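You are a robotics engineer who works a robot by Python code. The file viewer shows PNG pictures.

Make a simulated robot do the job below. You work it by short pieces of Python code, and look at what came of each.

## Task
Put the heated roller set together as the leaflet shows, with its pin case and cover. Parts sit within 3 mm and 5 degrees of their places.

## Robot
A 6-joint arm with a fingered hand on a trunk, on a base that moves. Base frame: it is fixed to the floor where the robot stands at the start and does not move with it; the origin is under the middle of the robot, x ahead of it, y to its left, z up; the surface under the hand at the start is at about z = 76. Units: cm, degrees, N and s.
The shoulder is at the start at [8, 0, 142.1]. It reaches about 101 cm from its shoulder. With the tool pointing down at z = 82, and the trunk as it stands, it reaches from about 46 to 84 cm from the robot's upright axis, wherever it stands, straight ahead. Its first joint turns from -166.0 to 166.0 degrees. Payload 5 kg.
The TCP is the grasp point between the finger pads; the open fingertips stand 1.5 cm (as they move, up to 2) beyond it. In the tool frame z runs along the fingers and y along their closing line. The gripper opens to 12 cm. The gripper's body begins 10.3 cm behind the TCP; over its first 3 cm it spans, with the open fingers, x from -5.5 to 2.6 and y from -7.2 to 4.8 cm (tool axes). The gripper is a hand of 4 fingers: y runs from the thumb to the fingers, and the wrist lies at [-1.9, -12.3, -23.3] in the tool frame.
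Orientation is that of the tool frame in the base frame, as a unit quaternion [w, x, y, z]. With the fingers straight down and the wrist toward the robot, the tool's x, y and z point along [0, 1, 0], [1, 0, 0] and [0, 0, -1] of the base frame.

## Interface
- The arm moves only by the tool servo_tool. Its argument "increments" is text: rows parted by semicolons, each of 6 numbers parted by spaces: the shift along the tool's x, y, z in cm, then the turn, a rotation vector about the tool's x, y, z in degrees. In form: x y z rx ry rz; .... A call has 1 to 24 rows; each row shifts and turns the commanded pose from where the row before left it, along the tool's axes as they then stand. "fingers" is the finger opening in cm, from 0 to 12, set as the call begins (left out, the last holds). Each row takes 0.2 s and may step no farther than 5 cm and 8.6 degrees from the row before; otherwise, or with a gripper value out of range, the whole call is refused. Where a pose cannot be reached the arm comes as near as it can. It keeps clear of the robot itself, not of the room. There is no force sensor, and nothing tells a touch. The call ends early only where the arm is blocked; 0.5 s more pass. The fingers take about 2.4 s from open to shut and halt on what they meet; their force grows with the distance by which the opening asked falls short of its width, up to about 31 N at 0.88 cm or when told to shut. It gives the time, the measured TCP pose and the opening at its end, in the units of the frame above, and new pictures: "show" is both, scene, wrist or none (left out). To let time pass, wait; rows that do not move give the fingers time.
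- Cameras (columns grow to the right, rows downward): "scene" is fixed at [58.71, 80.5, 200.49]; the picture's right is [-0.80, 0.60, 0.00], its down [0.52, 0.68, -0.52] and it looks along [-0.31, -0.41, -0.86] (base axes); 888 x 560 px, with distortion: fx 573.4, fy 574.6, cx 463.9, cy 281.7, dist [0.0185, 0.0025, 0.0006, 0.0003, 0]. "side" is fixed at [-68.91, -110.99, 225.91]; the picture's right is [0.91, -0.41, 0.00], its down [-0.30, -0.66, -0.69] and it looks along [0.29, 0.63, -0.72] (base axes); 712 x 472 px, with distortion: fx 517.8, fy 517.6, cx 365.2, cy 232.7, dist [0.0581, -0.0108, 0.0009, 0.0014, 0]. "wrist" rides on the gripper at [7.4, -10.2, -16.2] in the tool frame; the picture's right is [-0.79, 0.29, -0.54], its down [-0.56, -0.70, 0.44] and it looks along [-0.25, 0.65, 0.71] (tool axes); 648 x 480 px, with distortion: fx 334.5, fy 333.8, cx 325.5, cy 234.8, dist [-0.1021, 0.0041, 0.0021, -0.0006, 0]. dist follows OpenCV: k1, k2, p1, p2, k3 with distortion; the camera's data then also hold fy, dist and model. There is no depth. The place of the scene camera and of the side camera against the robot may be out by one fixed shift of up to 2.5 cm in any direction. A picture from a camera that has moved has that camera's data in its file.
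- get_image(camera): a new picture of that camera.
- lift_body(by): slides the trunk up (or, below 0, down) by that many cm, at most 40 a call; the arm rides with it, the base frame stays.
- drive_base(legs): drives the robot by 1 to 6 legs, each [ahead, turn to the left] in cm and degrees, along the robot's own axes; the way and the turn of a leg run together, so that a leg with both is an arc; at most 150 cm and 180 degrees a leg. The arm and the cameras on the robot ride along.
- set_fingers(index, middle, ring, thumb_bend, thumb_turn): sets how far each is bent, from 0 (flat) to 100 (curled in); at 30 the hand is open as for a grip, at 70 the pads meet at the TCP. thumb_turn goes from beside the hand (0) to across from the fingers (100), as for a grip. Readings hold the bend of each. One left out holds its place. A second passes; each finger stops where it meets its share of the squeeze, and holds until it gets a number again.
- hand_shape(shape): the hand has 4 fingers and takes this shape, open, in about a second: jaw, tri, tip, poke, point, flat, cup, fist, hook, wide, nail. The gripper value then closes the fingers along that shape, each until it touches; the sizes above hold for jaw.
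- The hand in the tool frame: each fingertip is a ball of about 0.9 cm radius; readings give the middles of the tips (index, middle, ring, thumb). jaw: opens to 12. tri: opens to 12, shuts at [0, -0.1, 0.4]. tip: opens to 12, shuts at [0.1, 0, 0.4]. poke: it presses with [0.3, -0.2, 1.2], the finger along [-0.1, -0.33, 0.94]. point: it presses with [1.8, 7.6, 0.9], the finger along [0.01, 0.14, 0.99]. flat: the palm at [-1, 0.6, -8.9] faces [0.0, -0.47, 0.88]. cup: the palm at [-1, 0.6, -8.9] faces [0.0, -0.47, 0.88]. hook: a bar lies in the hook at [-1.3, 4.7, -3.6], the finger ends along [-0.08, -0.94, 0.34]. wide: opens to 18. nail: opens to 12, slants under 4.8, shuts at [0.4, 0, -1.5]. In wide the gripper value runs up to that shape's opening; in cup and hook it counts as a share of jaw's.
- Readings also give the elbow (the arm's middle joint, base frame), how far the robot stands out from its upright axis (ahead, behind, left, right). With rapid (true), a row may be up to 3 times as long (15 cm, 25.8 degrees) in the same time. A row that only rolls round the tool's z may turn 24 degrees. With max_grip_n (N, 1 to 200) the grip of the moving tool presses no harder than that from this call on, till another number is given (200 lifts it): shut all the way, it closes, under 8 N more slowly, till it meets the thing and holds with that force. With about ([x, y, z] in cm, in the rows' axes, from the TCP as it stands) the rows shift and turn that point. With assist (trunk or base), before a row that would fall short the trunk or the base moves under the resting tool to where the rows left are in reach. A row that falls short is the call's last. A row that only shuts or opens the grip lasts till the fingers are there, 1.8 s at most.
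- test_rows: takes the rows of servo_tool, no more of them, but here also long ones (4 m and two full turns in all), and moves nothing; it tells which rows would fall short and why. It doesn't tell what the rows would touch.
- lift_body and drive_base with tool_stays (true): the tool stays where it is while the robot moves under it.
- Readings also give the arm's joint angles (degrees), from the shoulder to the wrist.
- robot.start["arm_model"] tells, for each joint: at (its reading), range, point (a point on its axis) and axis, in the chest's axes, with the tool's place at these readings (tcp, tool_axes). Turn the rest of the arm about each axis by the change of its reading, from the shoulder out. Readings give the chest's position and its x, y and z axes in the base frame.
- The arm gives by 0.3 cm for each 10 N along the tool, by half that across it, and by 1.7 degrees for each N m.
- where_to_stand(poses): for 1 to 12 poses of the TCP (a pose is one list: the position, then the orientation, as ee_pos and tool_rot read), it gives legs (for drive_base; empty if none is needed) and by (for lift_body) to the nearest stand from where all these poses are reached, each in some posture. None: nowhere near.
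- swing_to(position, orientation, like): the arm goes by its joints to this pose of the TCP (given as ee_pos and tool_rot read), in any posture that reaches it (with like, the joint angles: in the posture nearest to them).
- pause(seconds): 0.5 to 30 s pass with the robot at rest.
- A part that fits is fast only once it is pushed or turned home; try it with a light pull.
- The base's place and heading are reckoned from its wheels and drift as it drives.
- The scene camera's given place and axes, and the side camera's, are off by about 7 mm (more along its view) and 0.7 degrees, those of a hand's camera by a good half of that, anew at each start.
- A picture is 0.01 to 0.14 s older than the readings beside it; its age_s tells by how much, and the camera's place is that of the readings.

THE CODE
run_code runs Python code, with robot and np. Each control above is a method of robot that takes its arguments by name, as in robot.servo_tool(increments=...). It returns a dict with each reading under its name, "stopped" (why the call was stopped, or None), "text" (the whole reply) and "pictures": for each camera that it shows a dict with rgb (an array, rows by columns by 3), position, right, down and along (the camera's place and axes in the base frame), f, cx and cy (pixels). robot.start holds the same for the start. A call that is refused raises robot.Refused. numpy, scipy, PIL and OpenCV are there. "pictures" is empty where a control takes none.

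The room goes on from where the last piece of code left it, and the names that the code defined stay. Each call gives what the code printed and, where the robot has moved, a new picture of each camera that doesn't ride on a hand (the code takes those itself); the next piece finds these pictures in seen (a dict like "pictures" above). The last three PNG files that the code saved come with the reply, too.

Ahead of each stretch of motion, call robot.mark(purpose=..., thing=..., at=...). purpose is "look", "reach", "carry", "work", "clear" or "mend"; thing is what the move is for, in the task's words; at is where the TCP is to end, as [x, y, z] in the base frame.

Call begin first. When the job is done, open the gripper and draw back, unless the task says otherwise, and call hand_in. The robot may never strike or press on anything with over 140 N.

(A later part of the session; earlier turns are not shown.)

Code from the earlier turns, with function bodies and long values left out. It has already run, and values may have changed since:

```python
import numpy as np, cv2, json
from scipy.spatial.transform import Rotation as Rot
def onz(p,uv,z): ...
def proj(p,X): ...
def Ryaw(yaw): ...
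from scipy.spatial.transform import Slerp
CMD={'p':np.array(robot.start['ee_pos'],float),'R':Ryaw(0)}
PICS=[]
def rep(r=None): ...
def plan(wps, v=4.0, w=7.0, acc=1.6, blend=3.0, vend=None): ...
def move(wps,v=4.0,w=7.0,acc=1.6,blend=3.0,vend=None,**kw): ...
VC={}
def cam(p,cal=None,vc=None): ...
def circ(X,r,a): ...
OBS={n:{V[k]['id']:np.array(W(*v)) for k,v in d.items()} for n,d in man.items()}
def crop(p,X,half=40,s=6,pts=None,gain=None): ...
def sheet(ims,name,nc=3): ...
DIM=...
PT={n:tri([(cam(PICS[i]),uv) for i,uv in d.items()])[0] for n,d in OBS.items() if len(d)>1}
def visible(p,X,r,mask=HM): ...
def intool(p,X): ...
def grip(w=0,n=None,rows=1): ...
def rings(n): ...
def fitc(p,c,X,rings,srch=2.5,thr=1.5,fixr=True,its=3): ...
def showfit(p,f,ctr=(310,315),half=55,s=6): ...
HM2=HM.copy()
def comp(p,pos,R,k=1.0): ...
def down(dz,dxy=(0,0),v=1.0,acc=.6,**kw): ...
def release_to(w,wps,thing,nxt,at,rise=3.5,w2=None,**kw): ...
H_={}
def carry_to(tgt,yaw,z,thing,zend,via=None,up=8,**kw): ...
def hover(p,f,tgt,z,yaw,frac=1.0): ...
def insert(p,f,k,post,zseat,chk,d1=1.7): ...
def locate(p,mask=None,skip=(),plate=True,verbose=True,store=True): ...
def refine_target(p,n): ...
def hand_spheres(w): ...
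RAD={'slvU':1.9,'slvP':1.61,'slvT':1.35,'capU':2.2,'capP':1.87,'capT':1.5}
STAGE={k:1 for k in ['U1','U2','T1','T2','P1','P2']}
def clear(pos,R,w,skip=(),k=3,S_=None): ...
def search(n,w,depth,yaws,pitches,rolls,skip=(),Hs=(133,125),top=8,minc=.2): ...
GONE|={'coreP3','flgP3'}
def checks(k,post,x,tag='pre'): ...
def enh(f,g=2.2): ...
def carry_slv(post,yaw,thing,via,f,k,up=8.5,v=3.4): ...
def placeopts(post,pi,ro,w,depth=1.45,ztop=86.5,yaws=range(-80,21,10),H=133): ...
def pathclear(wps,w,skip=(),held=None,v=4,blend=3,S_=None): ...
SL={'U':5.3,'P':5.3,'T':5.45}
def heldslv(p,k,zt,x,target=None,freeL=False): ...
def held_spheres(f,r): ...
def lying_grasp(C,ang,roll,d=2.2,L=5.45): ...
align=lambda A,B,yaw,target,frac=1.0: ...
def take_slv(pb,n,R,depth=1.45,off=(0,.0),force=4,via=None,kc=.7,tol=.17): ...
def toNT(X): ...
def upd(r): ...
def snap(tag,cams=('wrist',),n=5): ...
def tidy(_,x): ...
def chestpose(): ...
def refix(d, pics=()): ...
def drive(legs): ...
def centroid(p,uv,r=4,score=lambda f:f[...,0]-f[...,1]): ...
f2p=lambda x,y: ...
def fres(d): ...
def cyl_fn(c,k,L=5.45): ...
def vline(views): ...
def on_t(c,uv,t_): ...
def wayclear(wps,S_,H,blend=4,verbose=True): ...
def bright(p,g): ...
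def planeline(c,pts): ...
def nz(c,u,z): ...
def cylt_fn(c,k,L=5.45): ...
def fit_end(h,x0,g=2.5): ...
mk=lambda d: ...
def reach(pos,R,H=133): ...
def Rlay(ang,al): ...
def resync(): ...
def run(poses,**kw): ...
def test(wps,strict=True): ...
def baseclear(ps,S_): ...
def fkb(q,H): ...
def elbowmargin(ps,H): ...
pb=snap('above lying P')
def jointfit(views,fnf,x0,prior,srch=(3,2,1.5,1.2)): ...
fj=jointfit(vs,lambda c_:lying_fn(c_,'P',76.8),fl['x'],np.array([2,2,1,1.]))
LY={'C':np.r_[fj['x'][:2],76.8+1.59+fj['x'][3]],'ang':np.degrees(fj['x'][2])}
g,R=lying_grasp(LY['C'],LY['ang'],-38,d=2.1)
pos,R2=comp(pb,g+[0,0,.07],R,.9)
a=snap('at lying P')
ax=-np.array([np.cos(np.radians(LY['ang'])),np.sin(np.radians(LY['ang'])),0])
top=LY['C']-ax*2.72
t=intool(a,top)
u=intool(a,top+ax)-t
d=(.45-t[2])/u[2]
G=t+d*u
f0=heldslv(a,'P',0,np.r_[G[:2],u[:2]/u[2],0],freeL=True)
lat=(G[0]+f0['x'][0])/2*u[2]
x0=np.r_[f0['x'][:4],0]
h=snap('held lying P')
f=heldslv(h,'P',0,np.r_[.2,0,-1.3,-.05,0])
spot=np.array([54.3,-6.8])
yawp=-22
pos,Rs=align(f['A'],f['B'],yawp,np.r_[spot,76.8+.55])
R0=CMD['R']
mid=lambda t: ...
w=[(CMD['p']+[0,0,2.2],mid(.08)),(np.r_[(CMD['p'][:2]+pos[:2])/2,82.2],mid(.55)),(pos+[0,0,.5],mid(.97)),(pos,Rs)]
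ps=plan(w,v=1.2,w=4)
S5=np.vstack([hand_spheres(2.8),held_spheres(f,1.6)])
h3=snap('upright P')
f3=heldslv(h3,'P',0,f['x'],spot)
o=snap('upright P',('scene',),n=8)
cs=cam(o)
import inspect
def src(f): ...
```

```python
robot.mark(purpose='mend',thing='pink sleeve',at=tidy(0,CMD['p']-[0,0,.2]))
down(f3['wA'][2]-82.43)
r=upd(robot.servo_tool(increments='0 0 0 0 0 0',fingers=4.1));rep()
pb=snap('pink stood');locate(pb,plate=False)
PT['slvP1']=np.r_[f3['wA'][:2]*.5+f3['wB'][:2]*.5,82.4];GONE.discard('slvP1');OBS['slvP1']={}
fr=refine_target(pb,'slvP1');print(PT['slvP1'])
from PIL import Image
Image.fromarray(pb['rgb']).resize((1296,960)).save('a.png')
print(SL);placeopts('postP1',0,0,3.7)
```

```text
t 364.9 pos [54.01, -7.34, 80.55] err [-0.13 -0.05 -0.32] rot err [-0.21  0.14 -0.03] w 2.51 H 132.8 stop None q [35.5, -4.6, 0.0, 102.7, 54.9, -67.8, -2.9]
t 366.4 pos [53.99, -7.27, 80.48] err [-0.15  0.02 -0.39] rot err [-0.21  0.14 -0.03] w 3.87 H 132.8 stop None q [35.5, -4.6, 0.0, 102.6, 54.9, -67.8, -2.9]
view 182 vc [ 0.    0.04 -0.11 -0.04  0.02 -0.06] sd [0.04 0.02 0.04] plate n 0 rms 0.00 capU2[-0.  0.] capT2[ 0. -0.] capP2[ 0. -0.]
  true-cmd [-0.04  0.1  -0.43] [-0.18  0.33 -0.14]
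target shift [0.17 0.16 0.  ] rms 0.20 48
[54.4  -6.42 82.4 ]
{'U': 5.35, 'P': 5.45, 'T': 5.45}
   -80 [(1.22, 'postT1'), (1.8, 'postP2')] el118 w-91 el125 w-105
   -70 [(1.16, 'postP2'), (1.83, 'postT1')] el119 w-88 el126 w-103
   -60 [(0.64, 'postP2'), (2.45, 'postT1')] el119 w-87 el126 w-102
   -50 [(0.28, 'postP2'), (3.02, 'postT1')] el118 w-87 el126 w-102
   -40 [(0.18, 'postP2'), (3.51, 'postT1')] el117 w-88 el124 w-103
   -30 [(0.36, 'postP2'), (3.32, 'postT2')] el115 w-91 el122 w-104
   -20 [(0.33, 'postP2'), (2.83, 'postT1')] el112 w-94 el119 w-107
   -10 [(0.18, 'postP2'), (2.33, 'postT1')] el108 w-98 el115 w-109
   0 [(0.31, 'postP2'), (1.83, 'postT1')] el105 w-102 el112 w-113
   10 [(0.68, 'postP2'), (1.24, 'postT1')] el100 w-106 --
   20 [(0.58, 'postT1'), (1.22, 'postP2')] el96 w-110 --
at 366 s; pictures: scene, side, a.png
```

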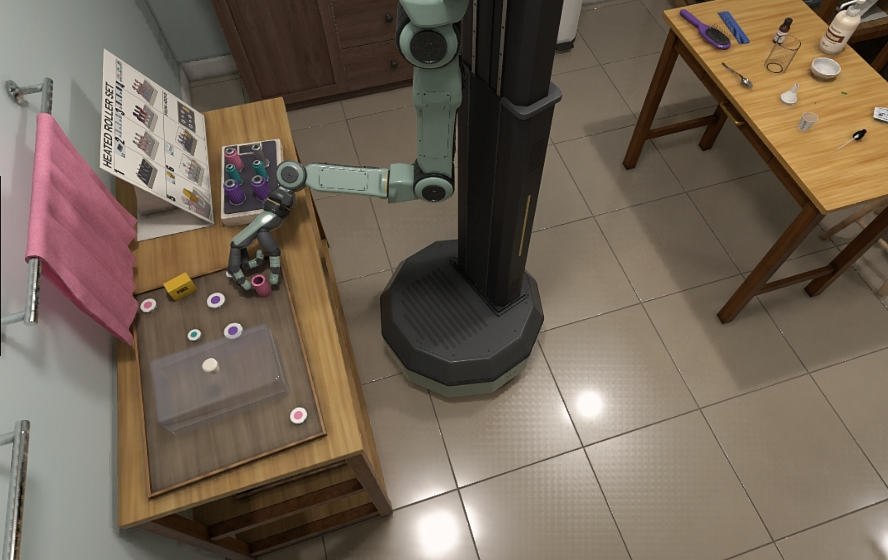

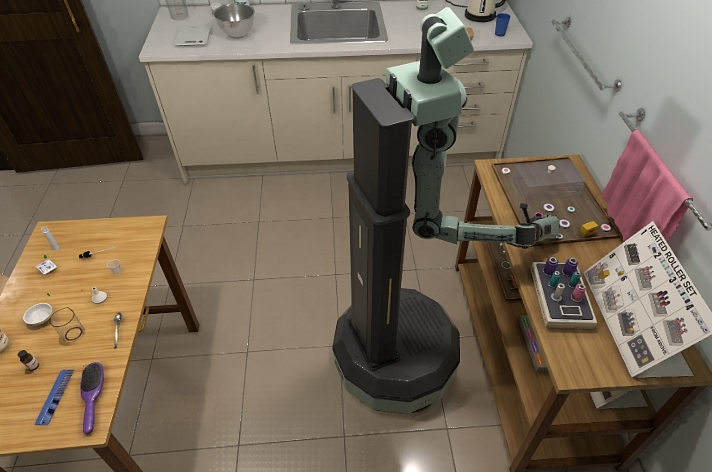

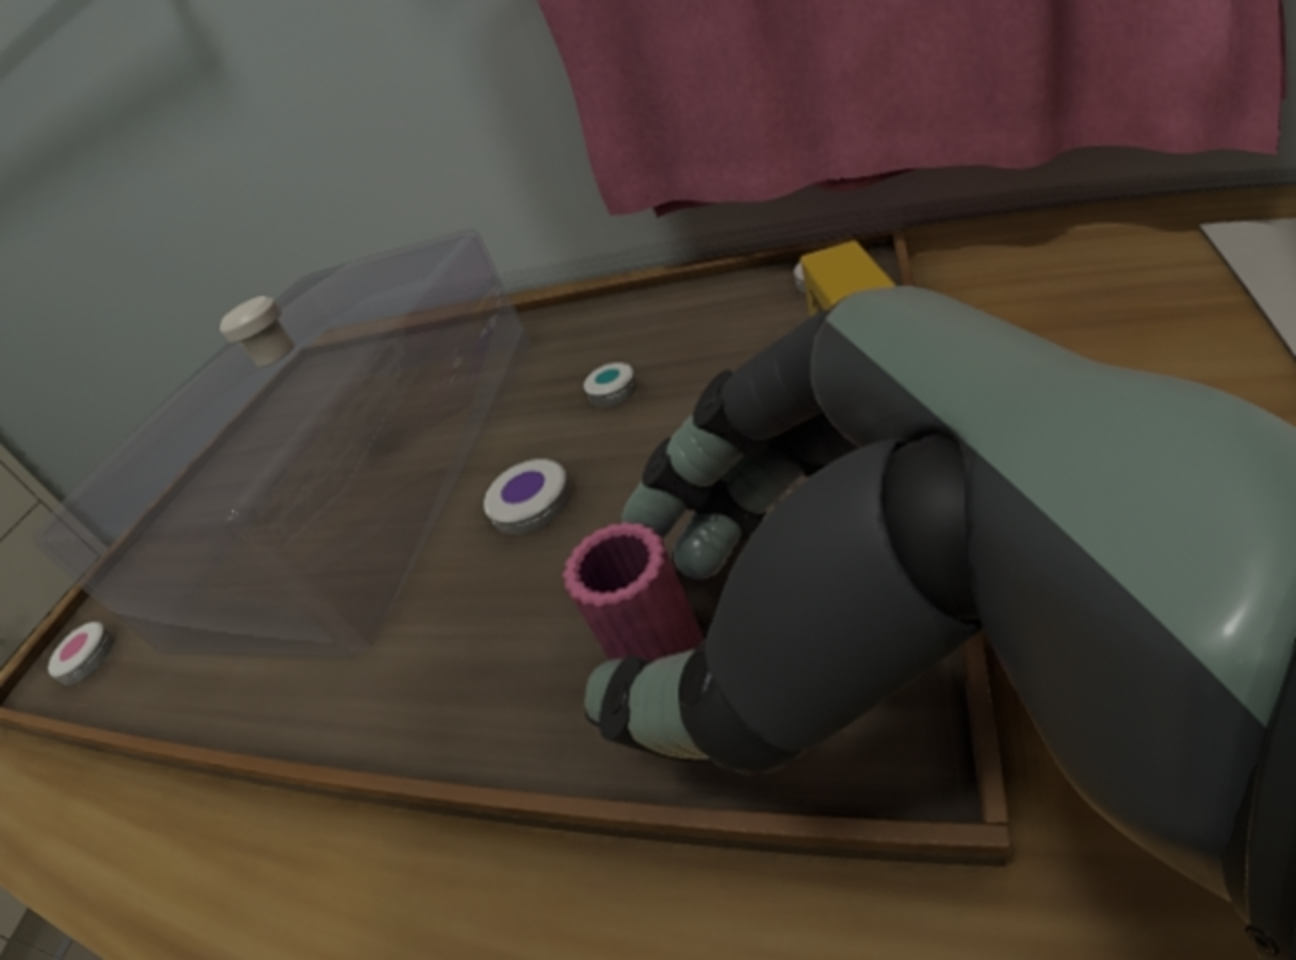

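```python
SL['P']=5.35
robot.mark(purpose='mend',thing='pink sleeve',at=tidy(0,PT['slvP1']-[0,0,1.0]))
f=take_slv(pb,'slvP1',Ryaw(-22))
```

```text
t 368.9 pos [54.47, -6.51, 81.44] err [ 0.04 -0.02 -0.26] rot err [-0.22  0.16 -0.27] w 3.87 H 132.8 stop None q [5.1, -0.1, 0.0, 118.0, -9.8, -82.1, 14.4]
view 183 vc [-0.04  0.05 -0.   -0.01 -0.01 -0.06] sd [0.04 0.02 0.05] plate n 0 rms 0.00 capU2[-0.1 -0. ] capT2[0.1 0. ] capP1[ 0. -0.]
  true-cmd [-0.01  0.03 -0.27] [-0.2   0.19 -0.19]
grip point in tool [ 0.02 -0.03  0.45] depth 1.418808415358402
held [ 0.06 -0.01 -0.   -0.    0.  ] rms 0.18 [53, 20, 48, 30, 0] top [ 0.03  0.03 82.4 ] bottom [ 0.03  0.02 76.8 ]
t 370.0 pos [54.43, -6.52, 81.41] err [-0.   -0.03 -0.29] rot err [-0.22  0.16 -0.27] w 2.52 H 132.8 stop None q [5.2, -0.1, 0.0, 118.0, -9.6, -82.1, 14.3]
[[1.11, 2.13, 0.51], [-1.08, 2.16, 0.37], [-3.25, -0.75, -7.04], [0.0, -2.29, 0.39]]
held [ 0.03  0.15 -0.03 -0.    0.  ] rms 0.24 [52, 14, 49, 30, 0] top [ 0.16 -0.05 82.37] bottom [ 0.08 -0.19 76.77]
at 370 s; pictures: scene, side, b.png
```

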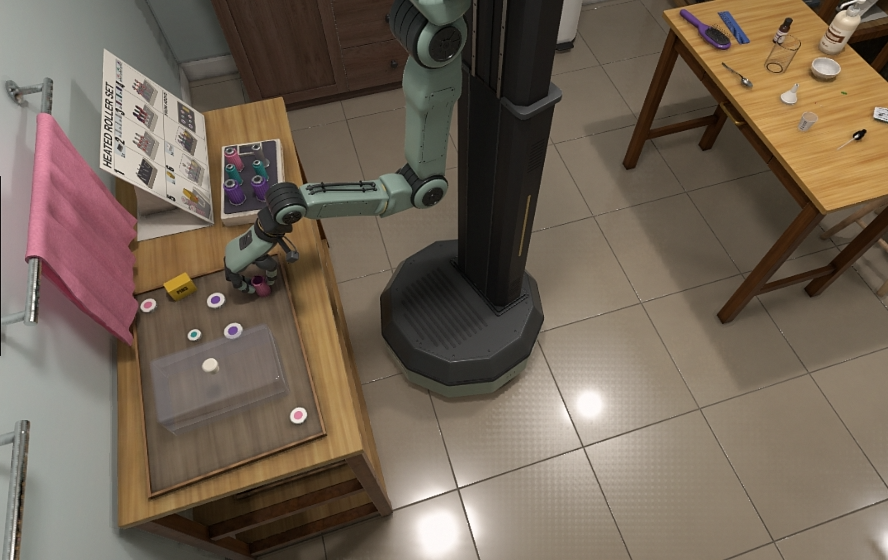

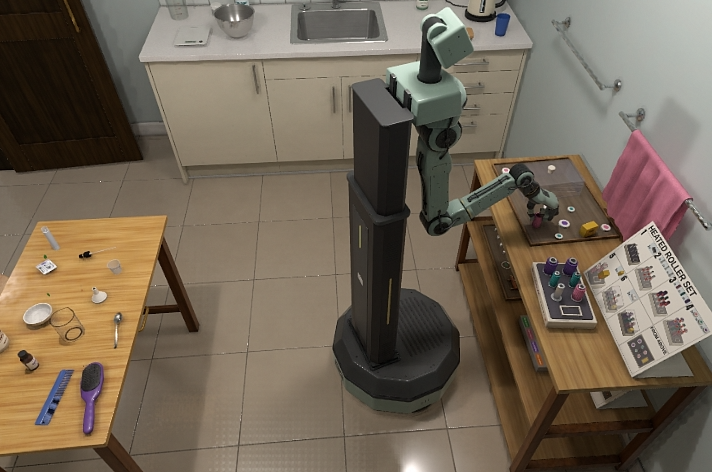

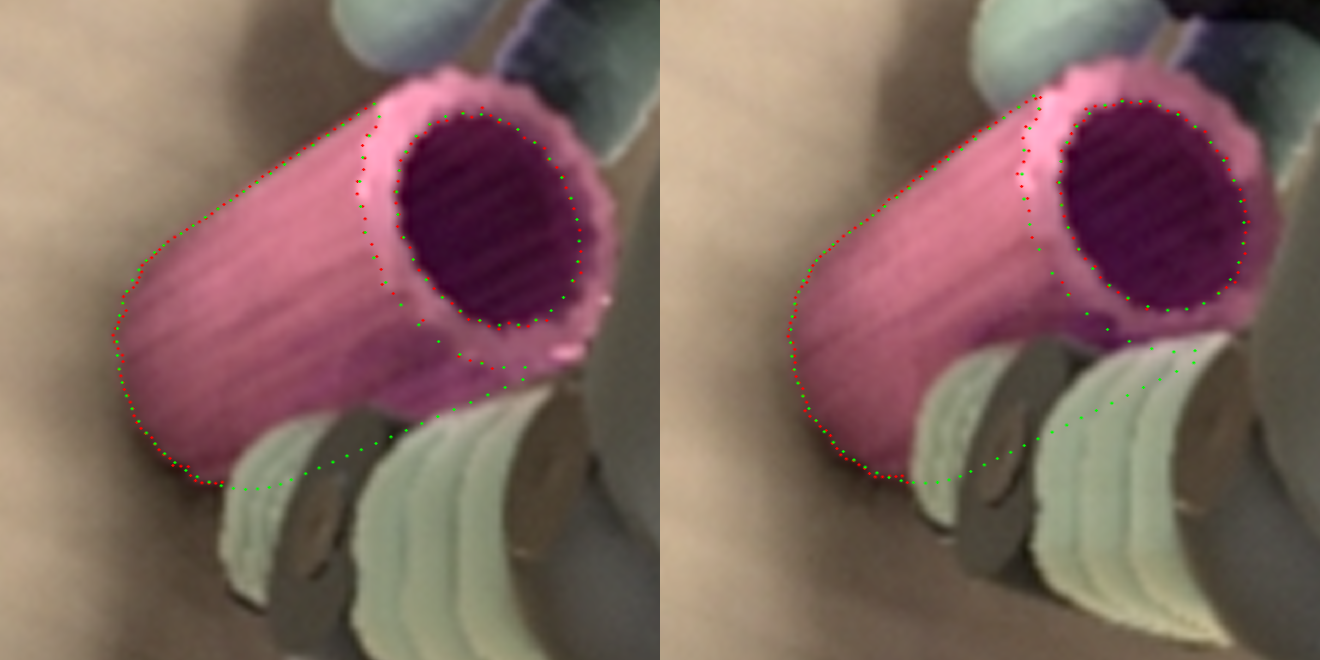

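```python
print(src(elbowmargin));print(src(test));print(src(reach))
for yaw in(-60,-66,-72):
    pos,R=align(f['A'],f['B'],yaw,np.r_[PT['postP1'][:2]+[0,-.12],88.4])
    wps=[(CMD['p']+[0,0,5],CMD['R']),(np.r_[49,-18,93.8],-35),(pos+[0,0,.9],R),(pos,R),(pos-[0,0,7.4],R)]
    ps=plan(wps,v=3,acc=1.2,blend=3.5)
    print(yaw,pos,elbowmargin(ps,132.8));pathclear(wps,2.6,['postP1'],held=held_spheres(f,1.6),blend=3.5)
    try: test(wps,strict=True)
    except Exception as e: print(e)
```

```text
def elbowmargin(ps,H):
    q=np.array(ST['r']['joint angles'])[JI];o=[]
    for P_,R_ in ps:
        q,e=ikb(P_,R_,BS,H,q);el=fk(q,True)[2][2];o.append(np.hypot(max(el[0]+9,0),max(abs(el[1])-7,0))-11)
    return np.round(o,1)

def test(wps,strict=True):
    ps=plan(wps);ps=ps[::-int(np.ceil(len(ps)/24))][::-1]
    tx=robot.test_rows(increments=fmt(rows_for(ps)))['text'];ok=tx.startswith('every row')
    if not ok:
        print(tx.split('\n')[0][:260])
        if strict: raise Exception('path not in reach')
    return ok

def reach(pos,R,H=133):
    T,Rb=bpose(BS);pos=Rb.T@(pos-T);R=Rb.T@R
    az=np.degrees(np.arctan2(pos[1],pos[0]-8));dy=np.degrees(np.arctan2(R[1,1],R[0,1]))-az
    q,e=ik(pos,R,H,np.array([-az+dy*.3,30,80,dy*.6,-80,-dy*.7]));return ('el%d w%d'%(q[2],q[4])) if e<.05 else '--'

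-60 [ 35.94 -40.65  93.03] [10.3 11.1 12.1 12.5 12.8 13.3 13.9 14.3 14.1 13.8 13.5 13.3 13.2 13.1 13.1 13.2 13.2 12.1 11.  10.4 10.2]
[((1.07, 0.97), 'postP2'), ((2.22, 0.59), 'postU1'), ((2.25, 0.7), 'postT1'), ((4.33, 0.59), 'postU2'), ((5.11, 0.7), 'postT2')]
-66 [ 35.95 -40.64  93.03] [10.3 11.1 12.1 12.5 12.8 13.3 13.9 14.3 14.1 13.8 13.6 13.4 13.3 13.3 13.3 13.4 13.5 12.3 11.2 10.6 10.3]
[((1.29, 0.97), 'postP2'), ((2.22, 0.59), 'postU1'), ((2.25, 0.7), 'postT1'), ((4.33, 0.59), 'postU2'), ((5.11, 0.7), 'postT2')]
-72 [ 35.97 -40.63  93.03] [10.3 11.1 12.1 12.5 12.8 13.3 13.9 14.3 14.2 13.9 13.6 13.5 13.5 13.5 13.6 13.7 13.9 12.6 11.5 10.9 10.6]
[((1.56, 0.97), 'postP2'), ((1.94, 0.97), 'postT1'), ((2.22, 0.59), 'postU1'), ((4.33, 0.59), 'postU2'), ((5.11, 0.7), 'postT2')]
at 370 s; pictures: scene, side
```

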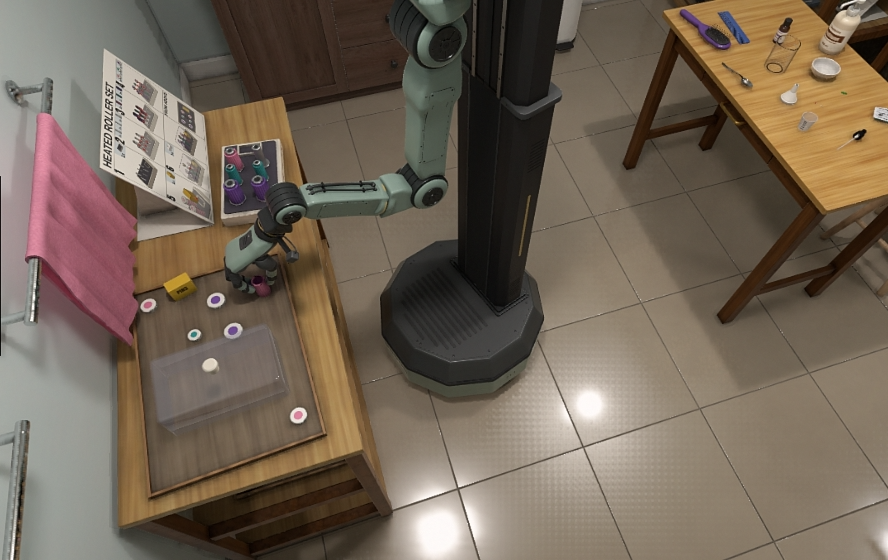

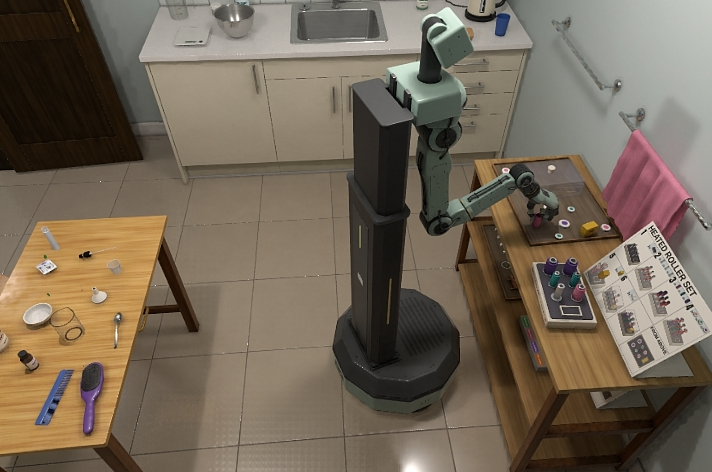

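```python
yaw=-64
p,f=carry_slv('postP1',yaw,'pink sleeve',[(np.r_[49,-18,93.8],-35)],f,'P',up=5,v=3)
```

```text
t 373.9 pos [35.92, -40.59, 92.7] err [-0.03  0.05 -0.33] rot err [-0.03  0.41  0.1 ] w 2.54 H 132.79 stop None q [54.2, 11.0, 0.0, 126.3, -4.5, -100.3, 7.0]
view 185 vc [-0.14  0.05  0.05 -0.    0.02  0.04] sd [0.02 0.02 0.03] plate n 87 rms 0.11 
  true-cmd [-0.13  0.07 -0.3 ] [-0.2   0.45  0.16]
held [ 0.07  0.12 -0.03 -0.02  0.  ] rms 0.24 [52, 13, 44, 28, 0] top [-0.09 -0.03 93.7 ] bottom [-0.16  0.05 88.1 ]
[[1.11, 2.13, 0.51], [-1.08, 2.16, 0.37], [-3.22, -0.74, -7.45], [0.06, -2.32, 0.31]]
at 374 s; pictures: scene, side, a.png
```

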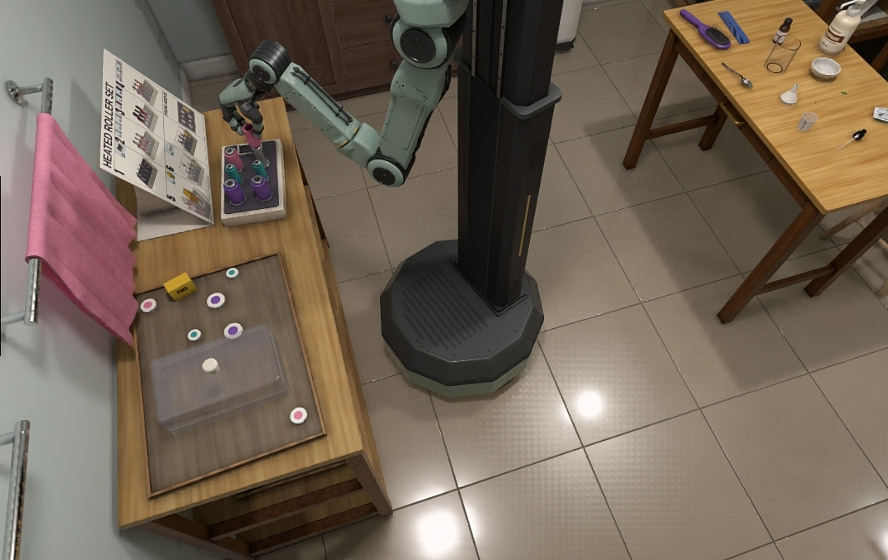

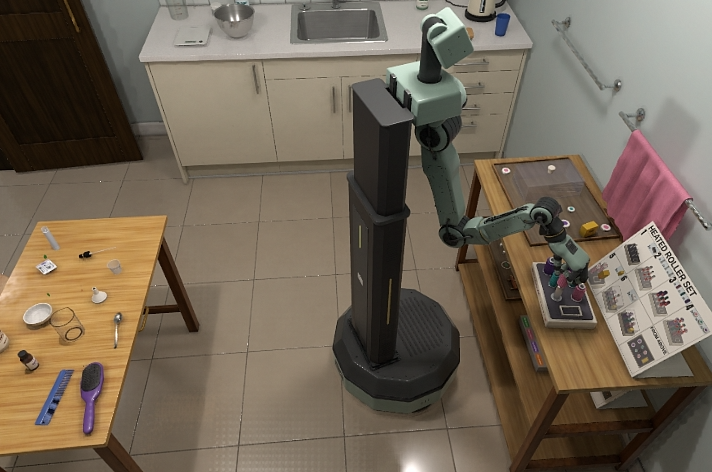

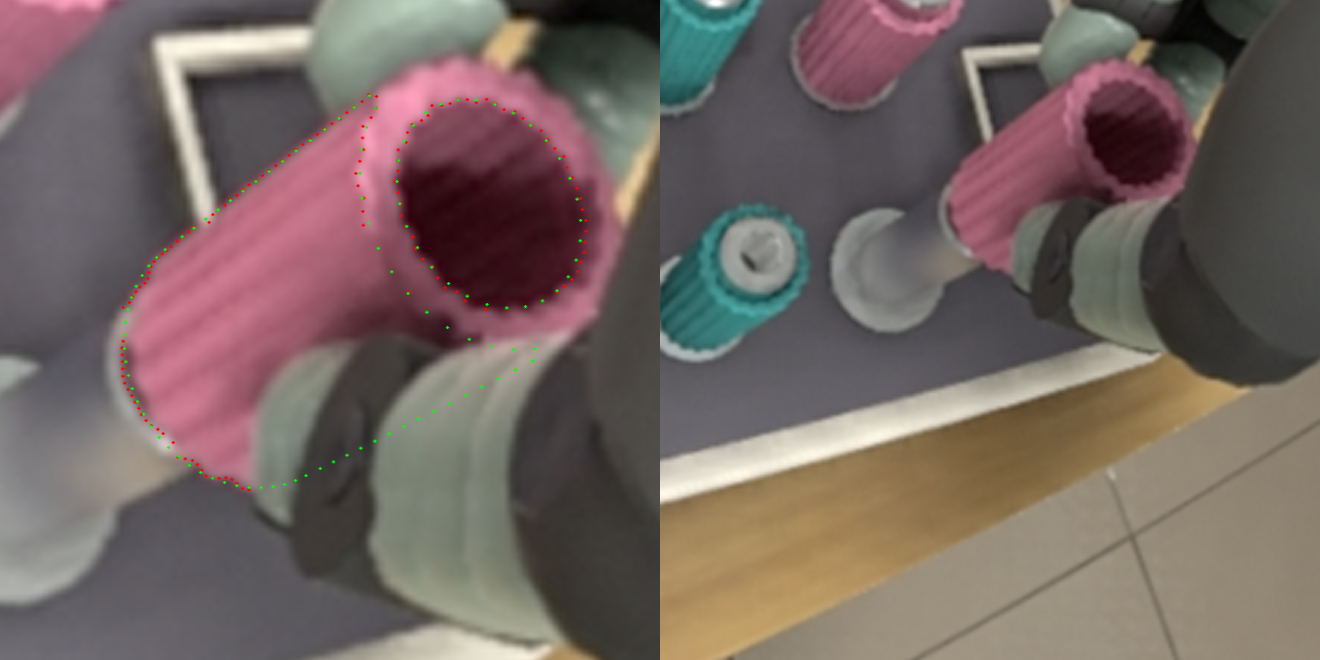

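```python
hover(p,f,PT['postP1'],87.5,yaw)
p,f=checks('P','postP1',f['x'])
assert np.linalg.norm(f['wB'][:2]-PT['postP1'][:2])<.25
p,f=insert(p,f,'P','postP1',81.0,checks)
```

```text
t 374.8 pos [36.05, -40.71, 92.24] err [-0.01 -0.09 -0.18] rot err [ 0.01  0.46 -0.21] w 2.54 H 132.8 stop None q [54.0, 9.7, 0.0, 126.3, -4.7, -98.1, 7.8]
view 186 vc [-0.01  0.02 -0.05 -0.03  0.04  0.09] sd [0.02 0.02 0.03] plate n 85 rms 0.08 
  true-cmd [-0.16  0.02 -0.28] [ 0.01  0.38 -0.17]
held [ 0.06  0.14 -0.03 -0.01  0.  ] rms 0.22 [50, 13, 50, 29, 0] top [-0.03 -0.05 93.12] bottom [-0.02 -0.1  87.52]
t 376.0 pos [35.89, -40.5, 90.47] err [-0.19  0.02 -0.25] rot err [ 0.01  0.46 -0.21] w 2.55 H 132.79 stop None q [53.9, 8.1, 0.0, 125.0, -4.7, -95.2, 8.1]
view 187 vc [ 0.02  0.08 -0.07 -0.04  0.04  0.07] sd [0.02 0.02 0.03] plate n 78 rms 0.09 
  true-cmd [-0.15  0.02 -0.33] [ 0.04  0.45 -0.09]
held [ 0.04  0.14 -0.02 -0.01  0.  ] rms 0.22 [52, 12, 50, 29, 0] top [-0.03  0.03 91.37] bottom [ 0.03  0.01 85.77]
t 377.6 pos [35.95, -40.51, 85.67] err [-0.15  0.03 -0.28] rot err [ 0.01  0.46 -0.21] w 2.56 H 132.8 stop None q [54.0, 4.3, 0.0, 120.5, -4.6, -86.9, 8.7]
view 188 vc [ 0.09  0.04 -0.07 -0.03  0.02  0.14] sd [0.01 0.01 0.03] plate n 76 rms 0.08 
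  true-cmd [-0.23  0.05 -0.28] [-0.02  0.46 -0.14]
held [ 0.07  0.19 -0.04 -0.03 -0.  ] rms 0.23 [24, 11, 49, 29, 0] top [-0.01  0.   86.65] bottom [-0.11  0.   81.05]
at 378 s; pictures: scene, side, a.png
```

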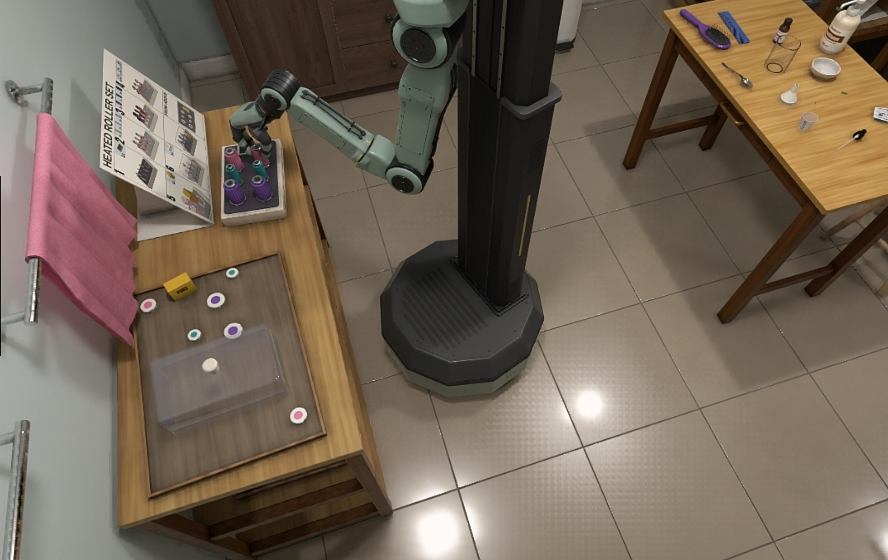

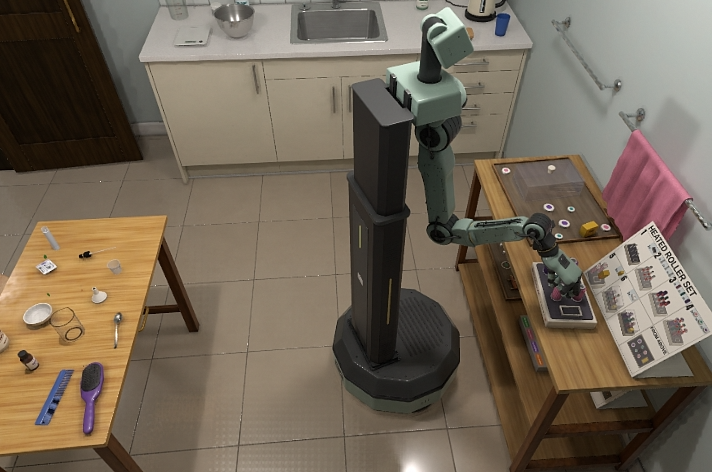

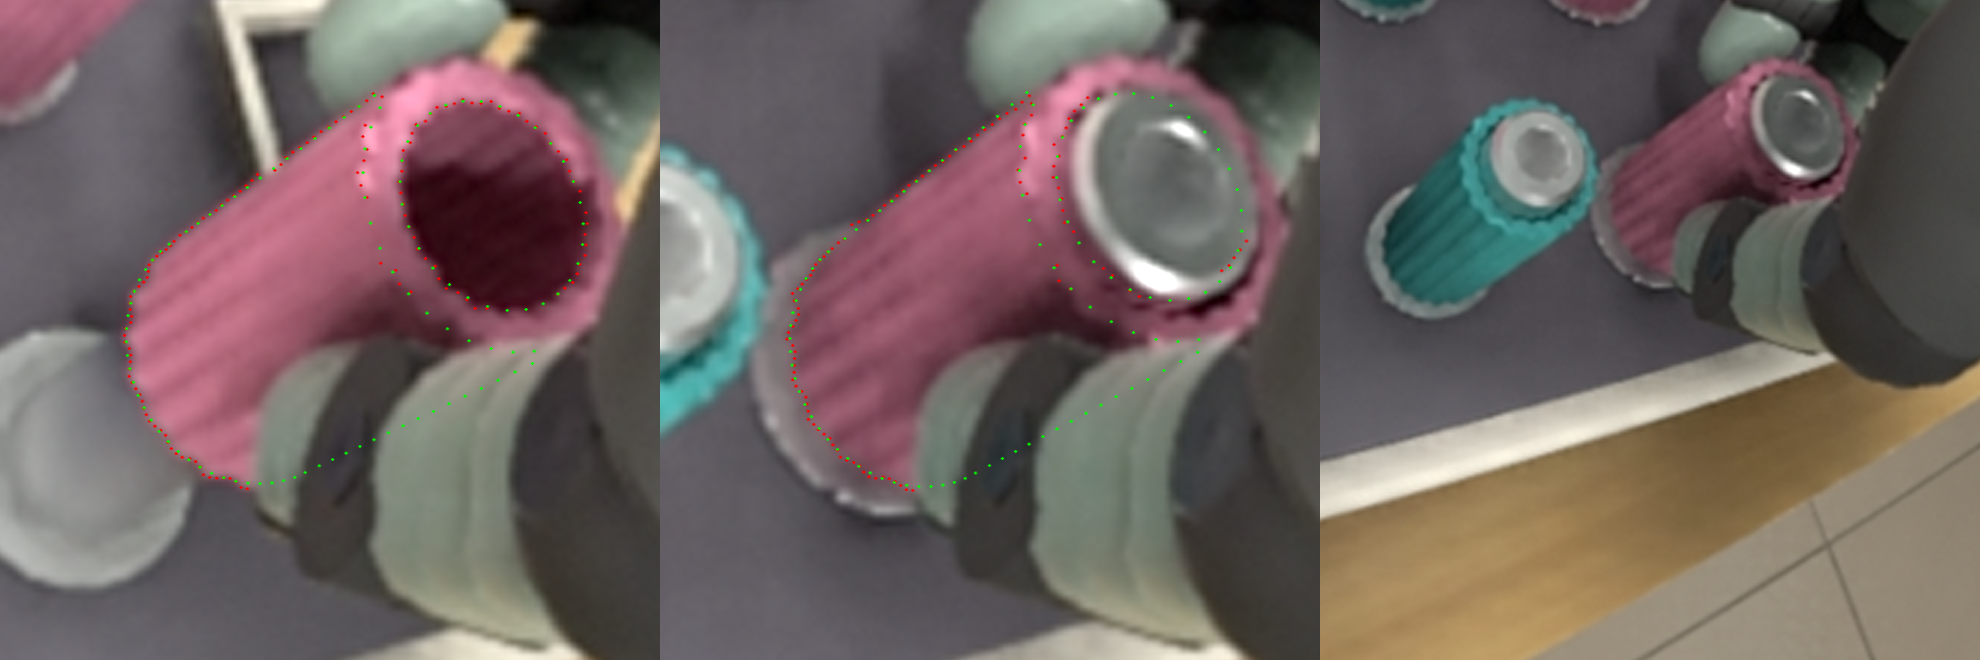

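```python
STAGE['P1']=2
print(type(PICS),len(PICS));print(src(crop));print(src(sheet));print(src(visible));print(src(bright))
best=[]
for i,p_ in (PICS.items() if isinstance(PICS,dict) else enumerate(PICS)):
    if p_['cam']!='wrist': continue
    try: c=cam(p_)
    except Exception as e: continue
    for n in PT:
        if n[:3]=='cap':
            d=np.linalg.norm(PT[n]-c['position'])
            if d<30 and visible(p_,PT[n],RAD[n[:4]],HM2):
                el=np.degrees(np.arcsin((c['position'][2]-PT[n][2])/d));best.append((round(d,1),i,n,round(el)))
best.sort();print(best[:60])
```

```text
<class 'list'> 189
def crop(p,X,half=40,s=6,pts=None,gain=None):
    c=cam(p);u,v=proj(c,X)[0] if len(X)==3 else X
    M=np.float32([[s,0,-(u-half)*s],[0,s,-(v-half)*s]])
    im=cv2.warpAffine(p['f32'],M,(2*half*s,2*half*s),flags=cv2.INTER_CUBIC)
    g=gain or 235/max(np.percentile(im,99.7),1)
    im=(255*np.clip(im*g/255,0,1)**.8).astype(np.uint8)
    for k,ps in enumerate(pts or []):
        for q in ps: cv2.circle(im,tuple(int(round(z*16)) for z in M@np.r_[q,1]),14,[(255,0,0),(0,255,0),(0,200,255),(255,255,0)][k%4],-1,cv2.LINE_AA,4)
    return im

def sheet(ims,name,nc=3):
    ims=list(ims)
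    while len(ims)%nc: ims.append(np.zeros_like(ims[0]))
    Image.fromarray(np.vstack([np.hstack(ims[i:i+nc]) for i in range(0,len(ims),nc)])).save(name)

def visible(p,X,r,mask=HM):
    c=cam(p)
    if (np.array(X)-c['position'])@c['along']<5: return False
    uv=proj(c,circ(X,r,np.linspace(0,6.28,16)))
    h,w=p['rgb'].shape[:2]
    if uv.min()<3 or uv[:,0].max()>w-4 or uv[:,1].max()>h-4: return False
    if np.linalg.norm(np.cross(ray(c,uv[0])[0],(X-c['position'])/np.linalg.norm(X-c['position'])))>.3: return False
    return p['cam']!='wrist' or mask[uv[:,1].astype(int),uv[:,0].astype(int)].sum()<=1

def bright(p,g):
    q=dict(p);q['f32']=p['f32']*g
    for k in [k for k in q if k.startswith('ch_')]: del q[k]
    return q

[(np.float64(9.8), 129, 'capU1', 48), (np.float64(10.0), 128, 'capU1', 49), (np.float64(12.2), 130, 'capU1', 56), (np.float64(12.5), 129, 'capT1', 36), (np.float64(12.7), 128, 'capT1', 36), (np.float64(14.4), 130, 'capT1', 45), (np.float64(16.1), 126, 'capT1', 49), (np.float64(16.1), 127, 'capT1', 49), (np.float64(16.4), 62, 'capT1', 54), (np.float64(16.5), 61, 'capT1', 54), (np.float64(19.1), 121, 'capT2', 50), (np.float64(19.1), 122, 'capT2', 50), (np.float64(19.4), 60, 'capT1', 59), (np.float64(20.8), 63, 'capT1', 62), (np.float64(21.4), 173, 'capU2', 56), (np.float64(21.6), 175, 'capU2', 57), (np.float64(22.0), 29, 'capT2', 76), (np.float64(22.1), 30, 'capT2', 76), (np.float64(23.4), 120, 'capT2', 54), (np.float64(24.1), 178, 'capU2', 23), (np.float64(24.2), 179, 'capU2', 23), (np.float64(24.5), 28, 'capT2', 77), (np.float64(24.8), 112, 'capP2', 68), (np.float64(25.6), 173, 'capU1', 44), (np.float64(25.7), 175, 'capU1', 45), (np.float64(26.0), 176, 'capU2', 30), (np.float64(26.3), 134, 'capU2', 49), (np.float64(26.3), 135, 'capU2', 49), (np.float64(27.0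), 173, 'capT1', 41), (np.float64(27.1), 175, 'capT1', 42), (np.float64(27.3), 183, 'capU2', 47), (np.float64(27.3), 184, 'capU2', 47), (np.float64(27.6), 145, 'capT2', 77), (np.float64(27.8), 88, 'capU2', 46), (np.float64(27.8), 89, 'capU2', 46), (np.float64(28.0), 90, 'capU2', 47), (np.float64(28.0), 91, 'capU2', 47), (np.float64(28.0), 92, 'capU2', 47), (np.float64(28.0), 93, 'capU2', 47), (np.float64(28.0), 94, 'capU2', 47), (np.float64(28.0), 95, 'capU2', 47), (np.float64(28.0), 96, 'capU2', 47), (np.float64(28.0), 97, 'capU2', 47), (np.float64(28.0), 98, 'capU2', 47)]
at 378 s; pictures: none, as the robot has not moved
```

```python
sheet([crop(PICS[129],PT['capU1'],100,3),crop(PICS[128],PT['capT1'],100,3),crop(PICS[130],PT['capU1'],75,4),crop(PICS[178],PT['capU2'],50,6),crop(PICS[126],PT['capT1'],50,6),crop(PICS[173],PT['capU2'],50,6)],'a.png',3)
print([(i,p_['tag']) for i,p_ in enumerate(PICS) if 'tag' in p_][:200])
```

```text
[(0, 'start'), (1, 'start'), (2, 'start'), (3, 'start tri'), (4, 'way1'), (5, 'way1'), (6, 'way1'), (7, 'way1'), (8, 'way2'), (9, 'way3'), (10, 's'), (11, 's'), (12, 'above U1'), (13, 'at U1'), (14, 'held U1'), (15, 'over U2'), (16, 'pre U2'), (17, 'in U2'), (18, 'seat U2'), (19, 'released large roller core'), (20, 'above T1'), (21, 'at coreT1'), (22, 'held coreT1'), (23, 'pre postT2'), (24, 'pre postT2'), (25, 'in postT2'), (26, 'seat postT2'), (27, 'released small roller core'), (28, 'above P1'), (29, 'at coreP1'), (30, 'held coreP1'), (31, 'pre postP2'), (32, 'pre postP2'), (33, 'in postP2'), (34, 'seat postP2'), (35, 'released medium roller core'), (36, 'above T2'), (37, 'at coreT2'), (38, 'held coreT2'), (39, 'pre postT1'), (40, 'pre postT1'), (41, 'in postT1'), (42, 'seat postT1'), (43, 'released small roller core'), (44, 'above U2'),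 (45, 'at coreU2'), (46, 'held coreU2'), (47, 'pre postU1'), (48, 'pre postU1'), (49, 'in postU1'), (50, 'seat postU1'), (51, 's'), (52, 's'), (53, 'released large roller core'), (54, 'above P2'), (55, 'at coreP2'), (56, 'held coreP2'), (57, 'pre postP1'), (58, 'after drop'), (59, 'after drop'), (60, 'above lying'), (61, 'at lying'), (62, 'held lying'), (63, 'lifted lying'), (64, 'upright'), (65, 'upright'), (66, 'upright'), (67, 'stood'), (68, 'stood'), (69, 'above P3'), (70, 'above P3'), (71, 'at coreP3'), (72, 'held coreP3'), (73, 'pre postP1'), (74, 'pre postP1'), (75, 'in postP1'), (76, 'seat postP1'), (77, 'released medium roller core'), (78, 'above slvP1'), (79, 'at slvP1'), (80, 'held slvP1'), (81, 'pre slv postP2'), (82, 'after drop2'), (83, 'after drop2'), (84, 'after drop2'), (85, 'above slvU1'), (86, 's'), (87, 's'), (88, 'at slvU1'), (89, 'held slvU1'), (90, 'hold'), (91, 'hold'), (92, 'hold'), (93, 'hold'), (94, 'hold'), (95, 'hold'), (96, 'hold'), (97, 'hold'), (98, 'hold'), (99, 'pre slv postU1'), (100, 'pre slv postU1'), (101, 'in slv postU1'), (102, 'seat slv postU1'), (103, 'released purple sleeve'), (104, 'above slvP2'), (105, 'at slvP2'), (106, 'held slvP2'), (107, 'pre slv postP2'), (108, 'pre slv postP2'), (109, 'in slv postP2'), (110, 'seat slv postP2'), (111, 'released pink sleeve'), (112, 'above slvT2'), (113, 'at slvT2'), (114, 'held slvT2'), (115, 'pre slv postT2'), (116, 'pre slv postT2'), (117, 'in slv postT2'), (118, 'seat slv postT2'), (119, 'released teal sleeve'), (120, 'above slvU2'), (121, 'at slvU2'), (122, 'held slvU2'), (123, 'pre slv postU2'), (124, 'after drop U2'), (125, 'after drop U2'), (126, 'above lying U'), (127, 'above lying U b'), (128, 'at lying U'), (129, 'held lying U'), (130, 'lifted lying U'), (131, 'upright U'), (132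, 'stood U'), (133, 'stood'), (134, 'at slvU2'), (135, 'held slvU2'), (136, 'pre slv postU2'), (137, 'pre slv postU2'), (138, 'in slv postU2'), (139, 'seat slv postU2'), (140, 'released U2'), (141, 'above slvT1'), (142, 'low above slvT1'), (143, 'at slvT1'), (144, 'held slvT1'), (145, 'lifted T1'), (146, 'pre slv postT1'), (147, 'pre slv postT1'), (148, 'in slv postT1'), (149, 'seat slv postT1'), (150, 'search'), (151, 'search'), (152, 'released T1'), (153, 'look floor right'), (154, 'search2'), (155, 'search2'), (156, 'look shelves'), (157, 'look shelves 2'), (158, 'look lower shelf'), (159, 'look lower shelf b'), (160, 'left end high'), (161, 'left end mid'), (162, 'left end low'), (163, 'near lost'), (164, 'at lost'), (165, 'held lost'), (166, 'lifted lost'), (167, 'out lost'), (168, 'up lost'), (169, 'back'), (170, 'over tray'), (171, 'lay'), (172, 'lay'), (173, 'lay'), (174, 'lay'), (175, 'laid'), (176, 'above lying P'), (177, 'lying P'), (178, 'at lying P'), (179, 'held lying P'), (180, 'upright P'), (181, 'upright P'), (182, 'pink stood'), (183, 'at slvP1'), (184, 'held slvP1'), (185, 'pre slv postP1'), (186, 'pre slv postP1'), (187, 'in slv postP1'), (188, 'seat slv postP1')]
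at 378 s; pictures: a.png
```

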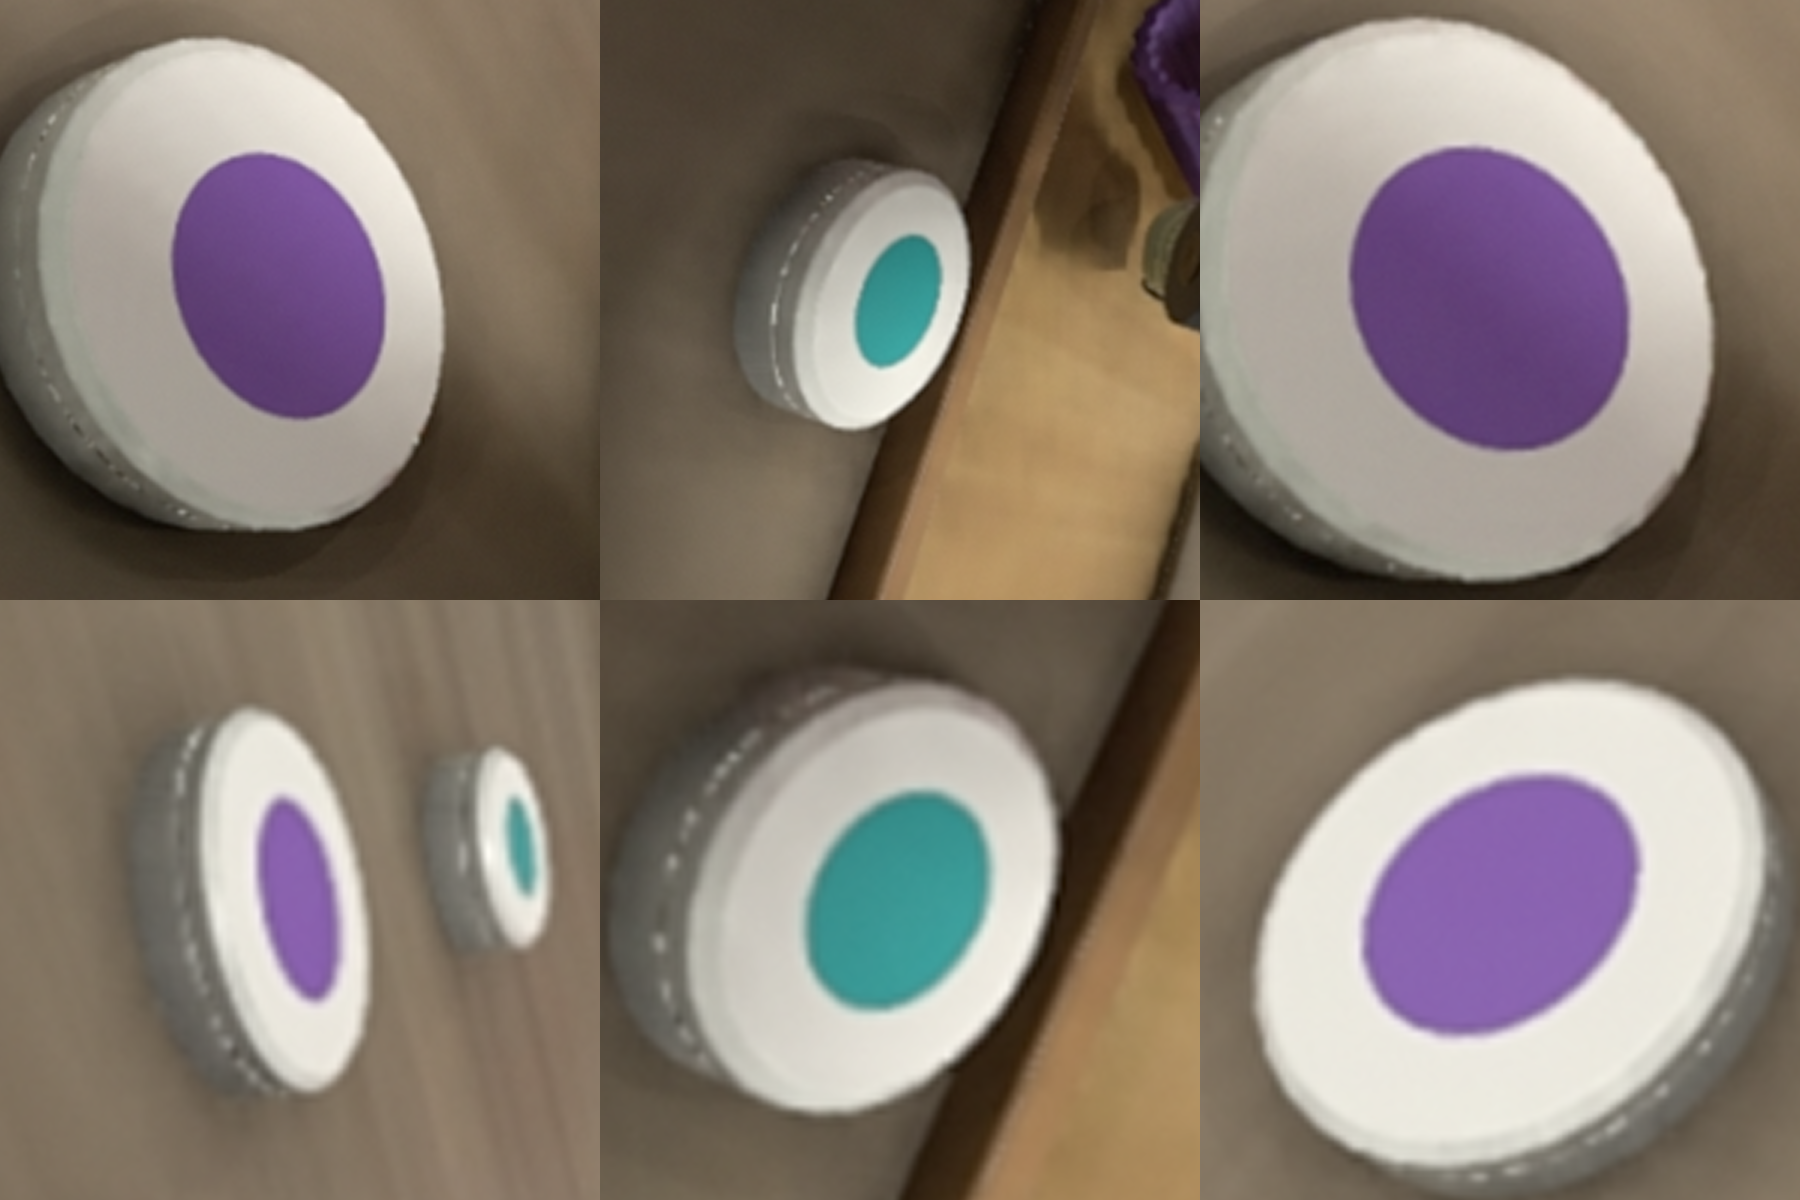

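```python
def capfit(p,n):
    c=cam(p);f=fitc(p,c,PT[n],rings(n),srch=12,its=4,fixr=False);return f
ims=[]
for i,n,hf,s in((128,'capT1',60,8),(178,'capU2',40,12),(130,'capT1',60,8),(129,'capU1',120,4)):
    p_=PICS[i];c=cam(p_);f_=capfit(p_,n);X=f_['X'];print(i,n,X,f_['r'],f_['rms'],c['position'])
    r=RAD[n[:4]] if n[3]=='T' else 2.15
    k=f_['r'][0]/DIM[n[:4]][0]
    a=np.linspace(0,6.283,60)
    ims.append(crop(p_,X-[0,0,.4],hf,s,[proj(c,circ(X-[0,0,.15],r*k,a)),proj(c,circ(X-[0,0,1.04],r*k,a)),proj(c,circ(X-[0,0,.5],r*k,a))]))
sheet(ims,'a.png',2)
rows=[]
for i,p_ in enumerate(PICS):
    if 'tips' in p_ and p_['cam']=='wrist':
        t=np.array(p_['tips'])
        if abs(t[0,0]-1.1)<.3 and abs(t[1,0]+1.1)<.3 and t[2,2]<-5: rows.append(np.r_[(t[0,1]+t[1,1])/2-t[3,1]-1.9,t[0],t[1],t[3],'held' in p_['tag'] or 'pre' in p_['tag'] or 'in ' in p_['tag'] or 'seat' in p_['tag']])
rows=np.array(rows)
for held in(0,1):
  for lo,hi in((0,1.5),(1.5,2.3),(2.3,3),(3,3.6),(3.6,4.2),(4.2,5),(5,6.5),(6.5,13)):
    m=(rows[:,0]>=lo)&(rows[:,0]<hi)&(rows[:,-1]==held)
    if m.sum(): print(held,lo,hi,m.sum(),rows[m].mean(0)[:-1],'sd z',rows[m].std(0)[[3,6,9]])
```

```text
128 capT1 [ 58.3  -15.63  77.96] [0.74] 0.058674411428722845 [60.64 -5.68 85.48]
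178 capU2 [65.15 -0.77 77.96] [1.11] 0.07075855872852392 [46.25 11.01 87.27]
130 capT1 [ 58.3  -15.64  77.96] [0.74] 0.07097677961188031 [60.41 -5.68 88.11]
129 capU1 [ 64.86 -10.68  77.96] [1.11] 0.05176786533023681 [60.64 -5.73 85.26]
0 1.5 2.3 5 [ 1.76  1.16  1.66  0.48 -1.15  1.62  0.5   0.02 -2.03  0.36] sd z [0.05 0.05 0.04]
0 2.3 3 1 [ 2.62  1.04  2.25  0.44 -1.09  2.08  0.45 -0.04 -2.35  0.38] sd z [0. 0. 0.]
0 3 3.6 35 [ 3.25  1.13  2.49  0.5  -1.12  2.52  0.46  0.01 -2.64  0.36] sd z [0.05 0.08 0.04]
0 3.6 4.2 17 [ 3.99  1.12  2.9   0.48 -1.08  2.9   0.49 -0.01 -2.99  0.38] sd z [0.03 0.05 0.08]
0 4.2 5 13 [ 4.48  1.14  3.13  0.49 -1.11  3.11  0.46 -0.01 -3.26  0.38] sd z [0.03 0.04 0.05]
0 5 6.5 8 [ 5.34  1.15  3.6   0.48 -1.17  3.54  0.46  0.04 -3.67  0.3 ] sd z [0.04 0.01 0.06]
0 6.5 13 1 [11.95  1.06  6.78  0.46 -1.    6.93  0.49 -0.04 -6.99  0.13] sd z [0. 0. 0.]
1 0 1.5 21 [ 1.04  1.15  1.42  0.47 -1.13  1.26  0.45 -0.01 -1.59  0.34] sd z [0.07 0.07 0.04]
1 1.5 2.3 21 [ 1.87  1.13  1.65  0.49 -1.13  1.76  0.47  0.03 -2.06  0.35] sd z [0.04 0.06 0.06]
1 2.3 3 12 [ 2.52  1.13  2.09  0.5  -1.1   2.12  0.39  0.01 -2.31  0.29] sd z [0.01 0.03 0.05]
1 3 3.6 13 [ 3.1   1.12  2.4   0.49 -1.09  2.53  0.45  0.   -2.54  0.31] sd z [0.02 0.05 0.04]
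at 378 s; pictures: a.png
```

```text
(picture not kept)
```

```python
c=cam(PICS[182])
for z in(77.4,77.8,78.2):
    print(z,[toNT(onz(c,np.array(u)/2,z)[0]) for u in[(20,708),(985,822),(897,237),(520,295)]])
ims=[cv2.resize(enh(PICS[i]['f32'],2.0).astype(np.uint8),None,fx=1.5,fy=1.5,interpolation=cv2.INTER_CUBIC) for i in(126,112,28,173)]
sheet(ims,'a.png',2)
print({n:toNT(PT[n]) for n in PT if n[:3]=='cap'})
```

```text
77.4 [array([[46.72, 47.33, 77.4 ]]), array([[48.85,  2.05, 77.4 ]]), array([[83.38,  3.62, 77.4 ]]), array([[83.96, 31.26, 77.4 ]])]
77.8 [array([[46.62, 46.41, 77.8 ]]), array([[48.71,  2.08, 77.8 ]]), array([[82.51,  3.61, 77.8 ]]), array([[83.08, 30.68, 77.8 ]])]
78.2 [array([[46.52, 45.49, 78.2 ]]), array([[48.56,  2.11, 78.2 ]]), array([[81.64,  3.61, 78.2 ]]), array([[82.2 , 30.09, 78.2 ]])]
{'capU1': array([[64.72, 11.44, 77.96]]), 'capU2': array([[61.67, 21.02, 77.96]]), 'capT1': array([[60.18,  4.73, 77.96]]), 'capT2': array([[70.32, 19.3 , 77.96]]), 'capP1': array([[80.02,  8.02, 77.96]]), 'capP2': array([[50.6 , 45.8 , 77.96]])}
at 378 s; pictures: a.png
```

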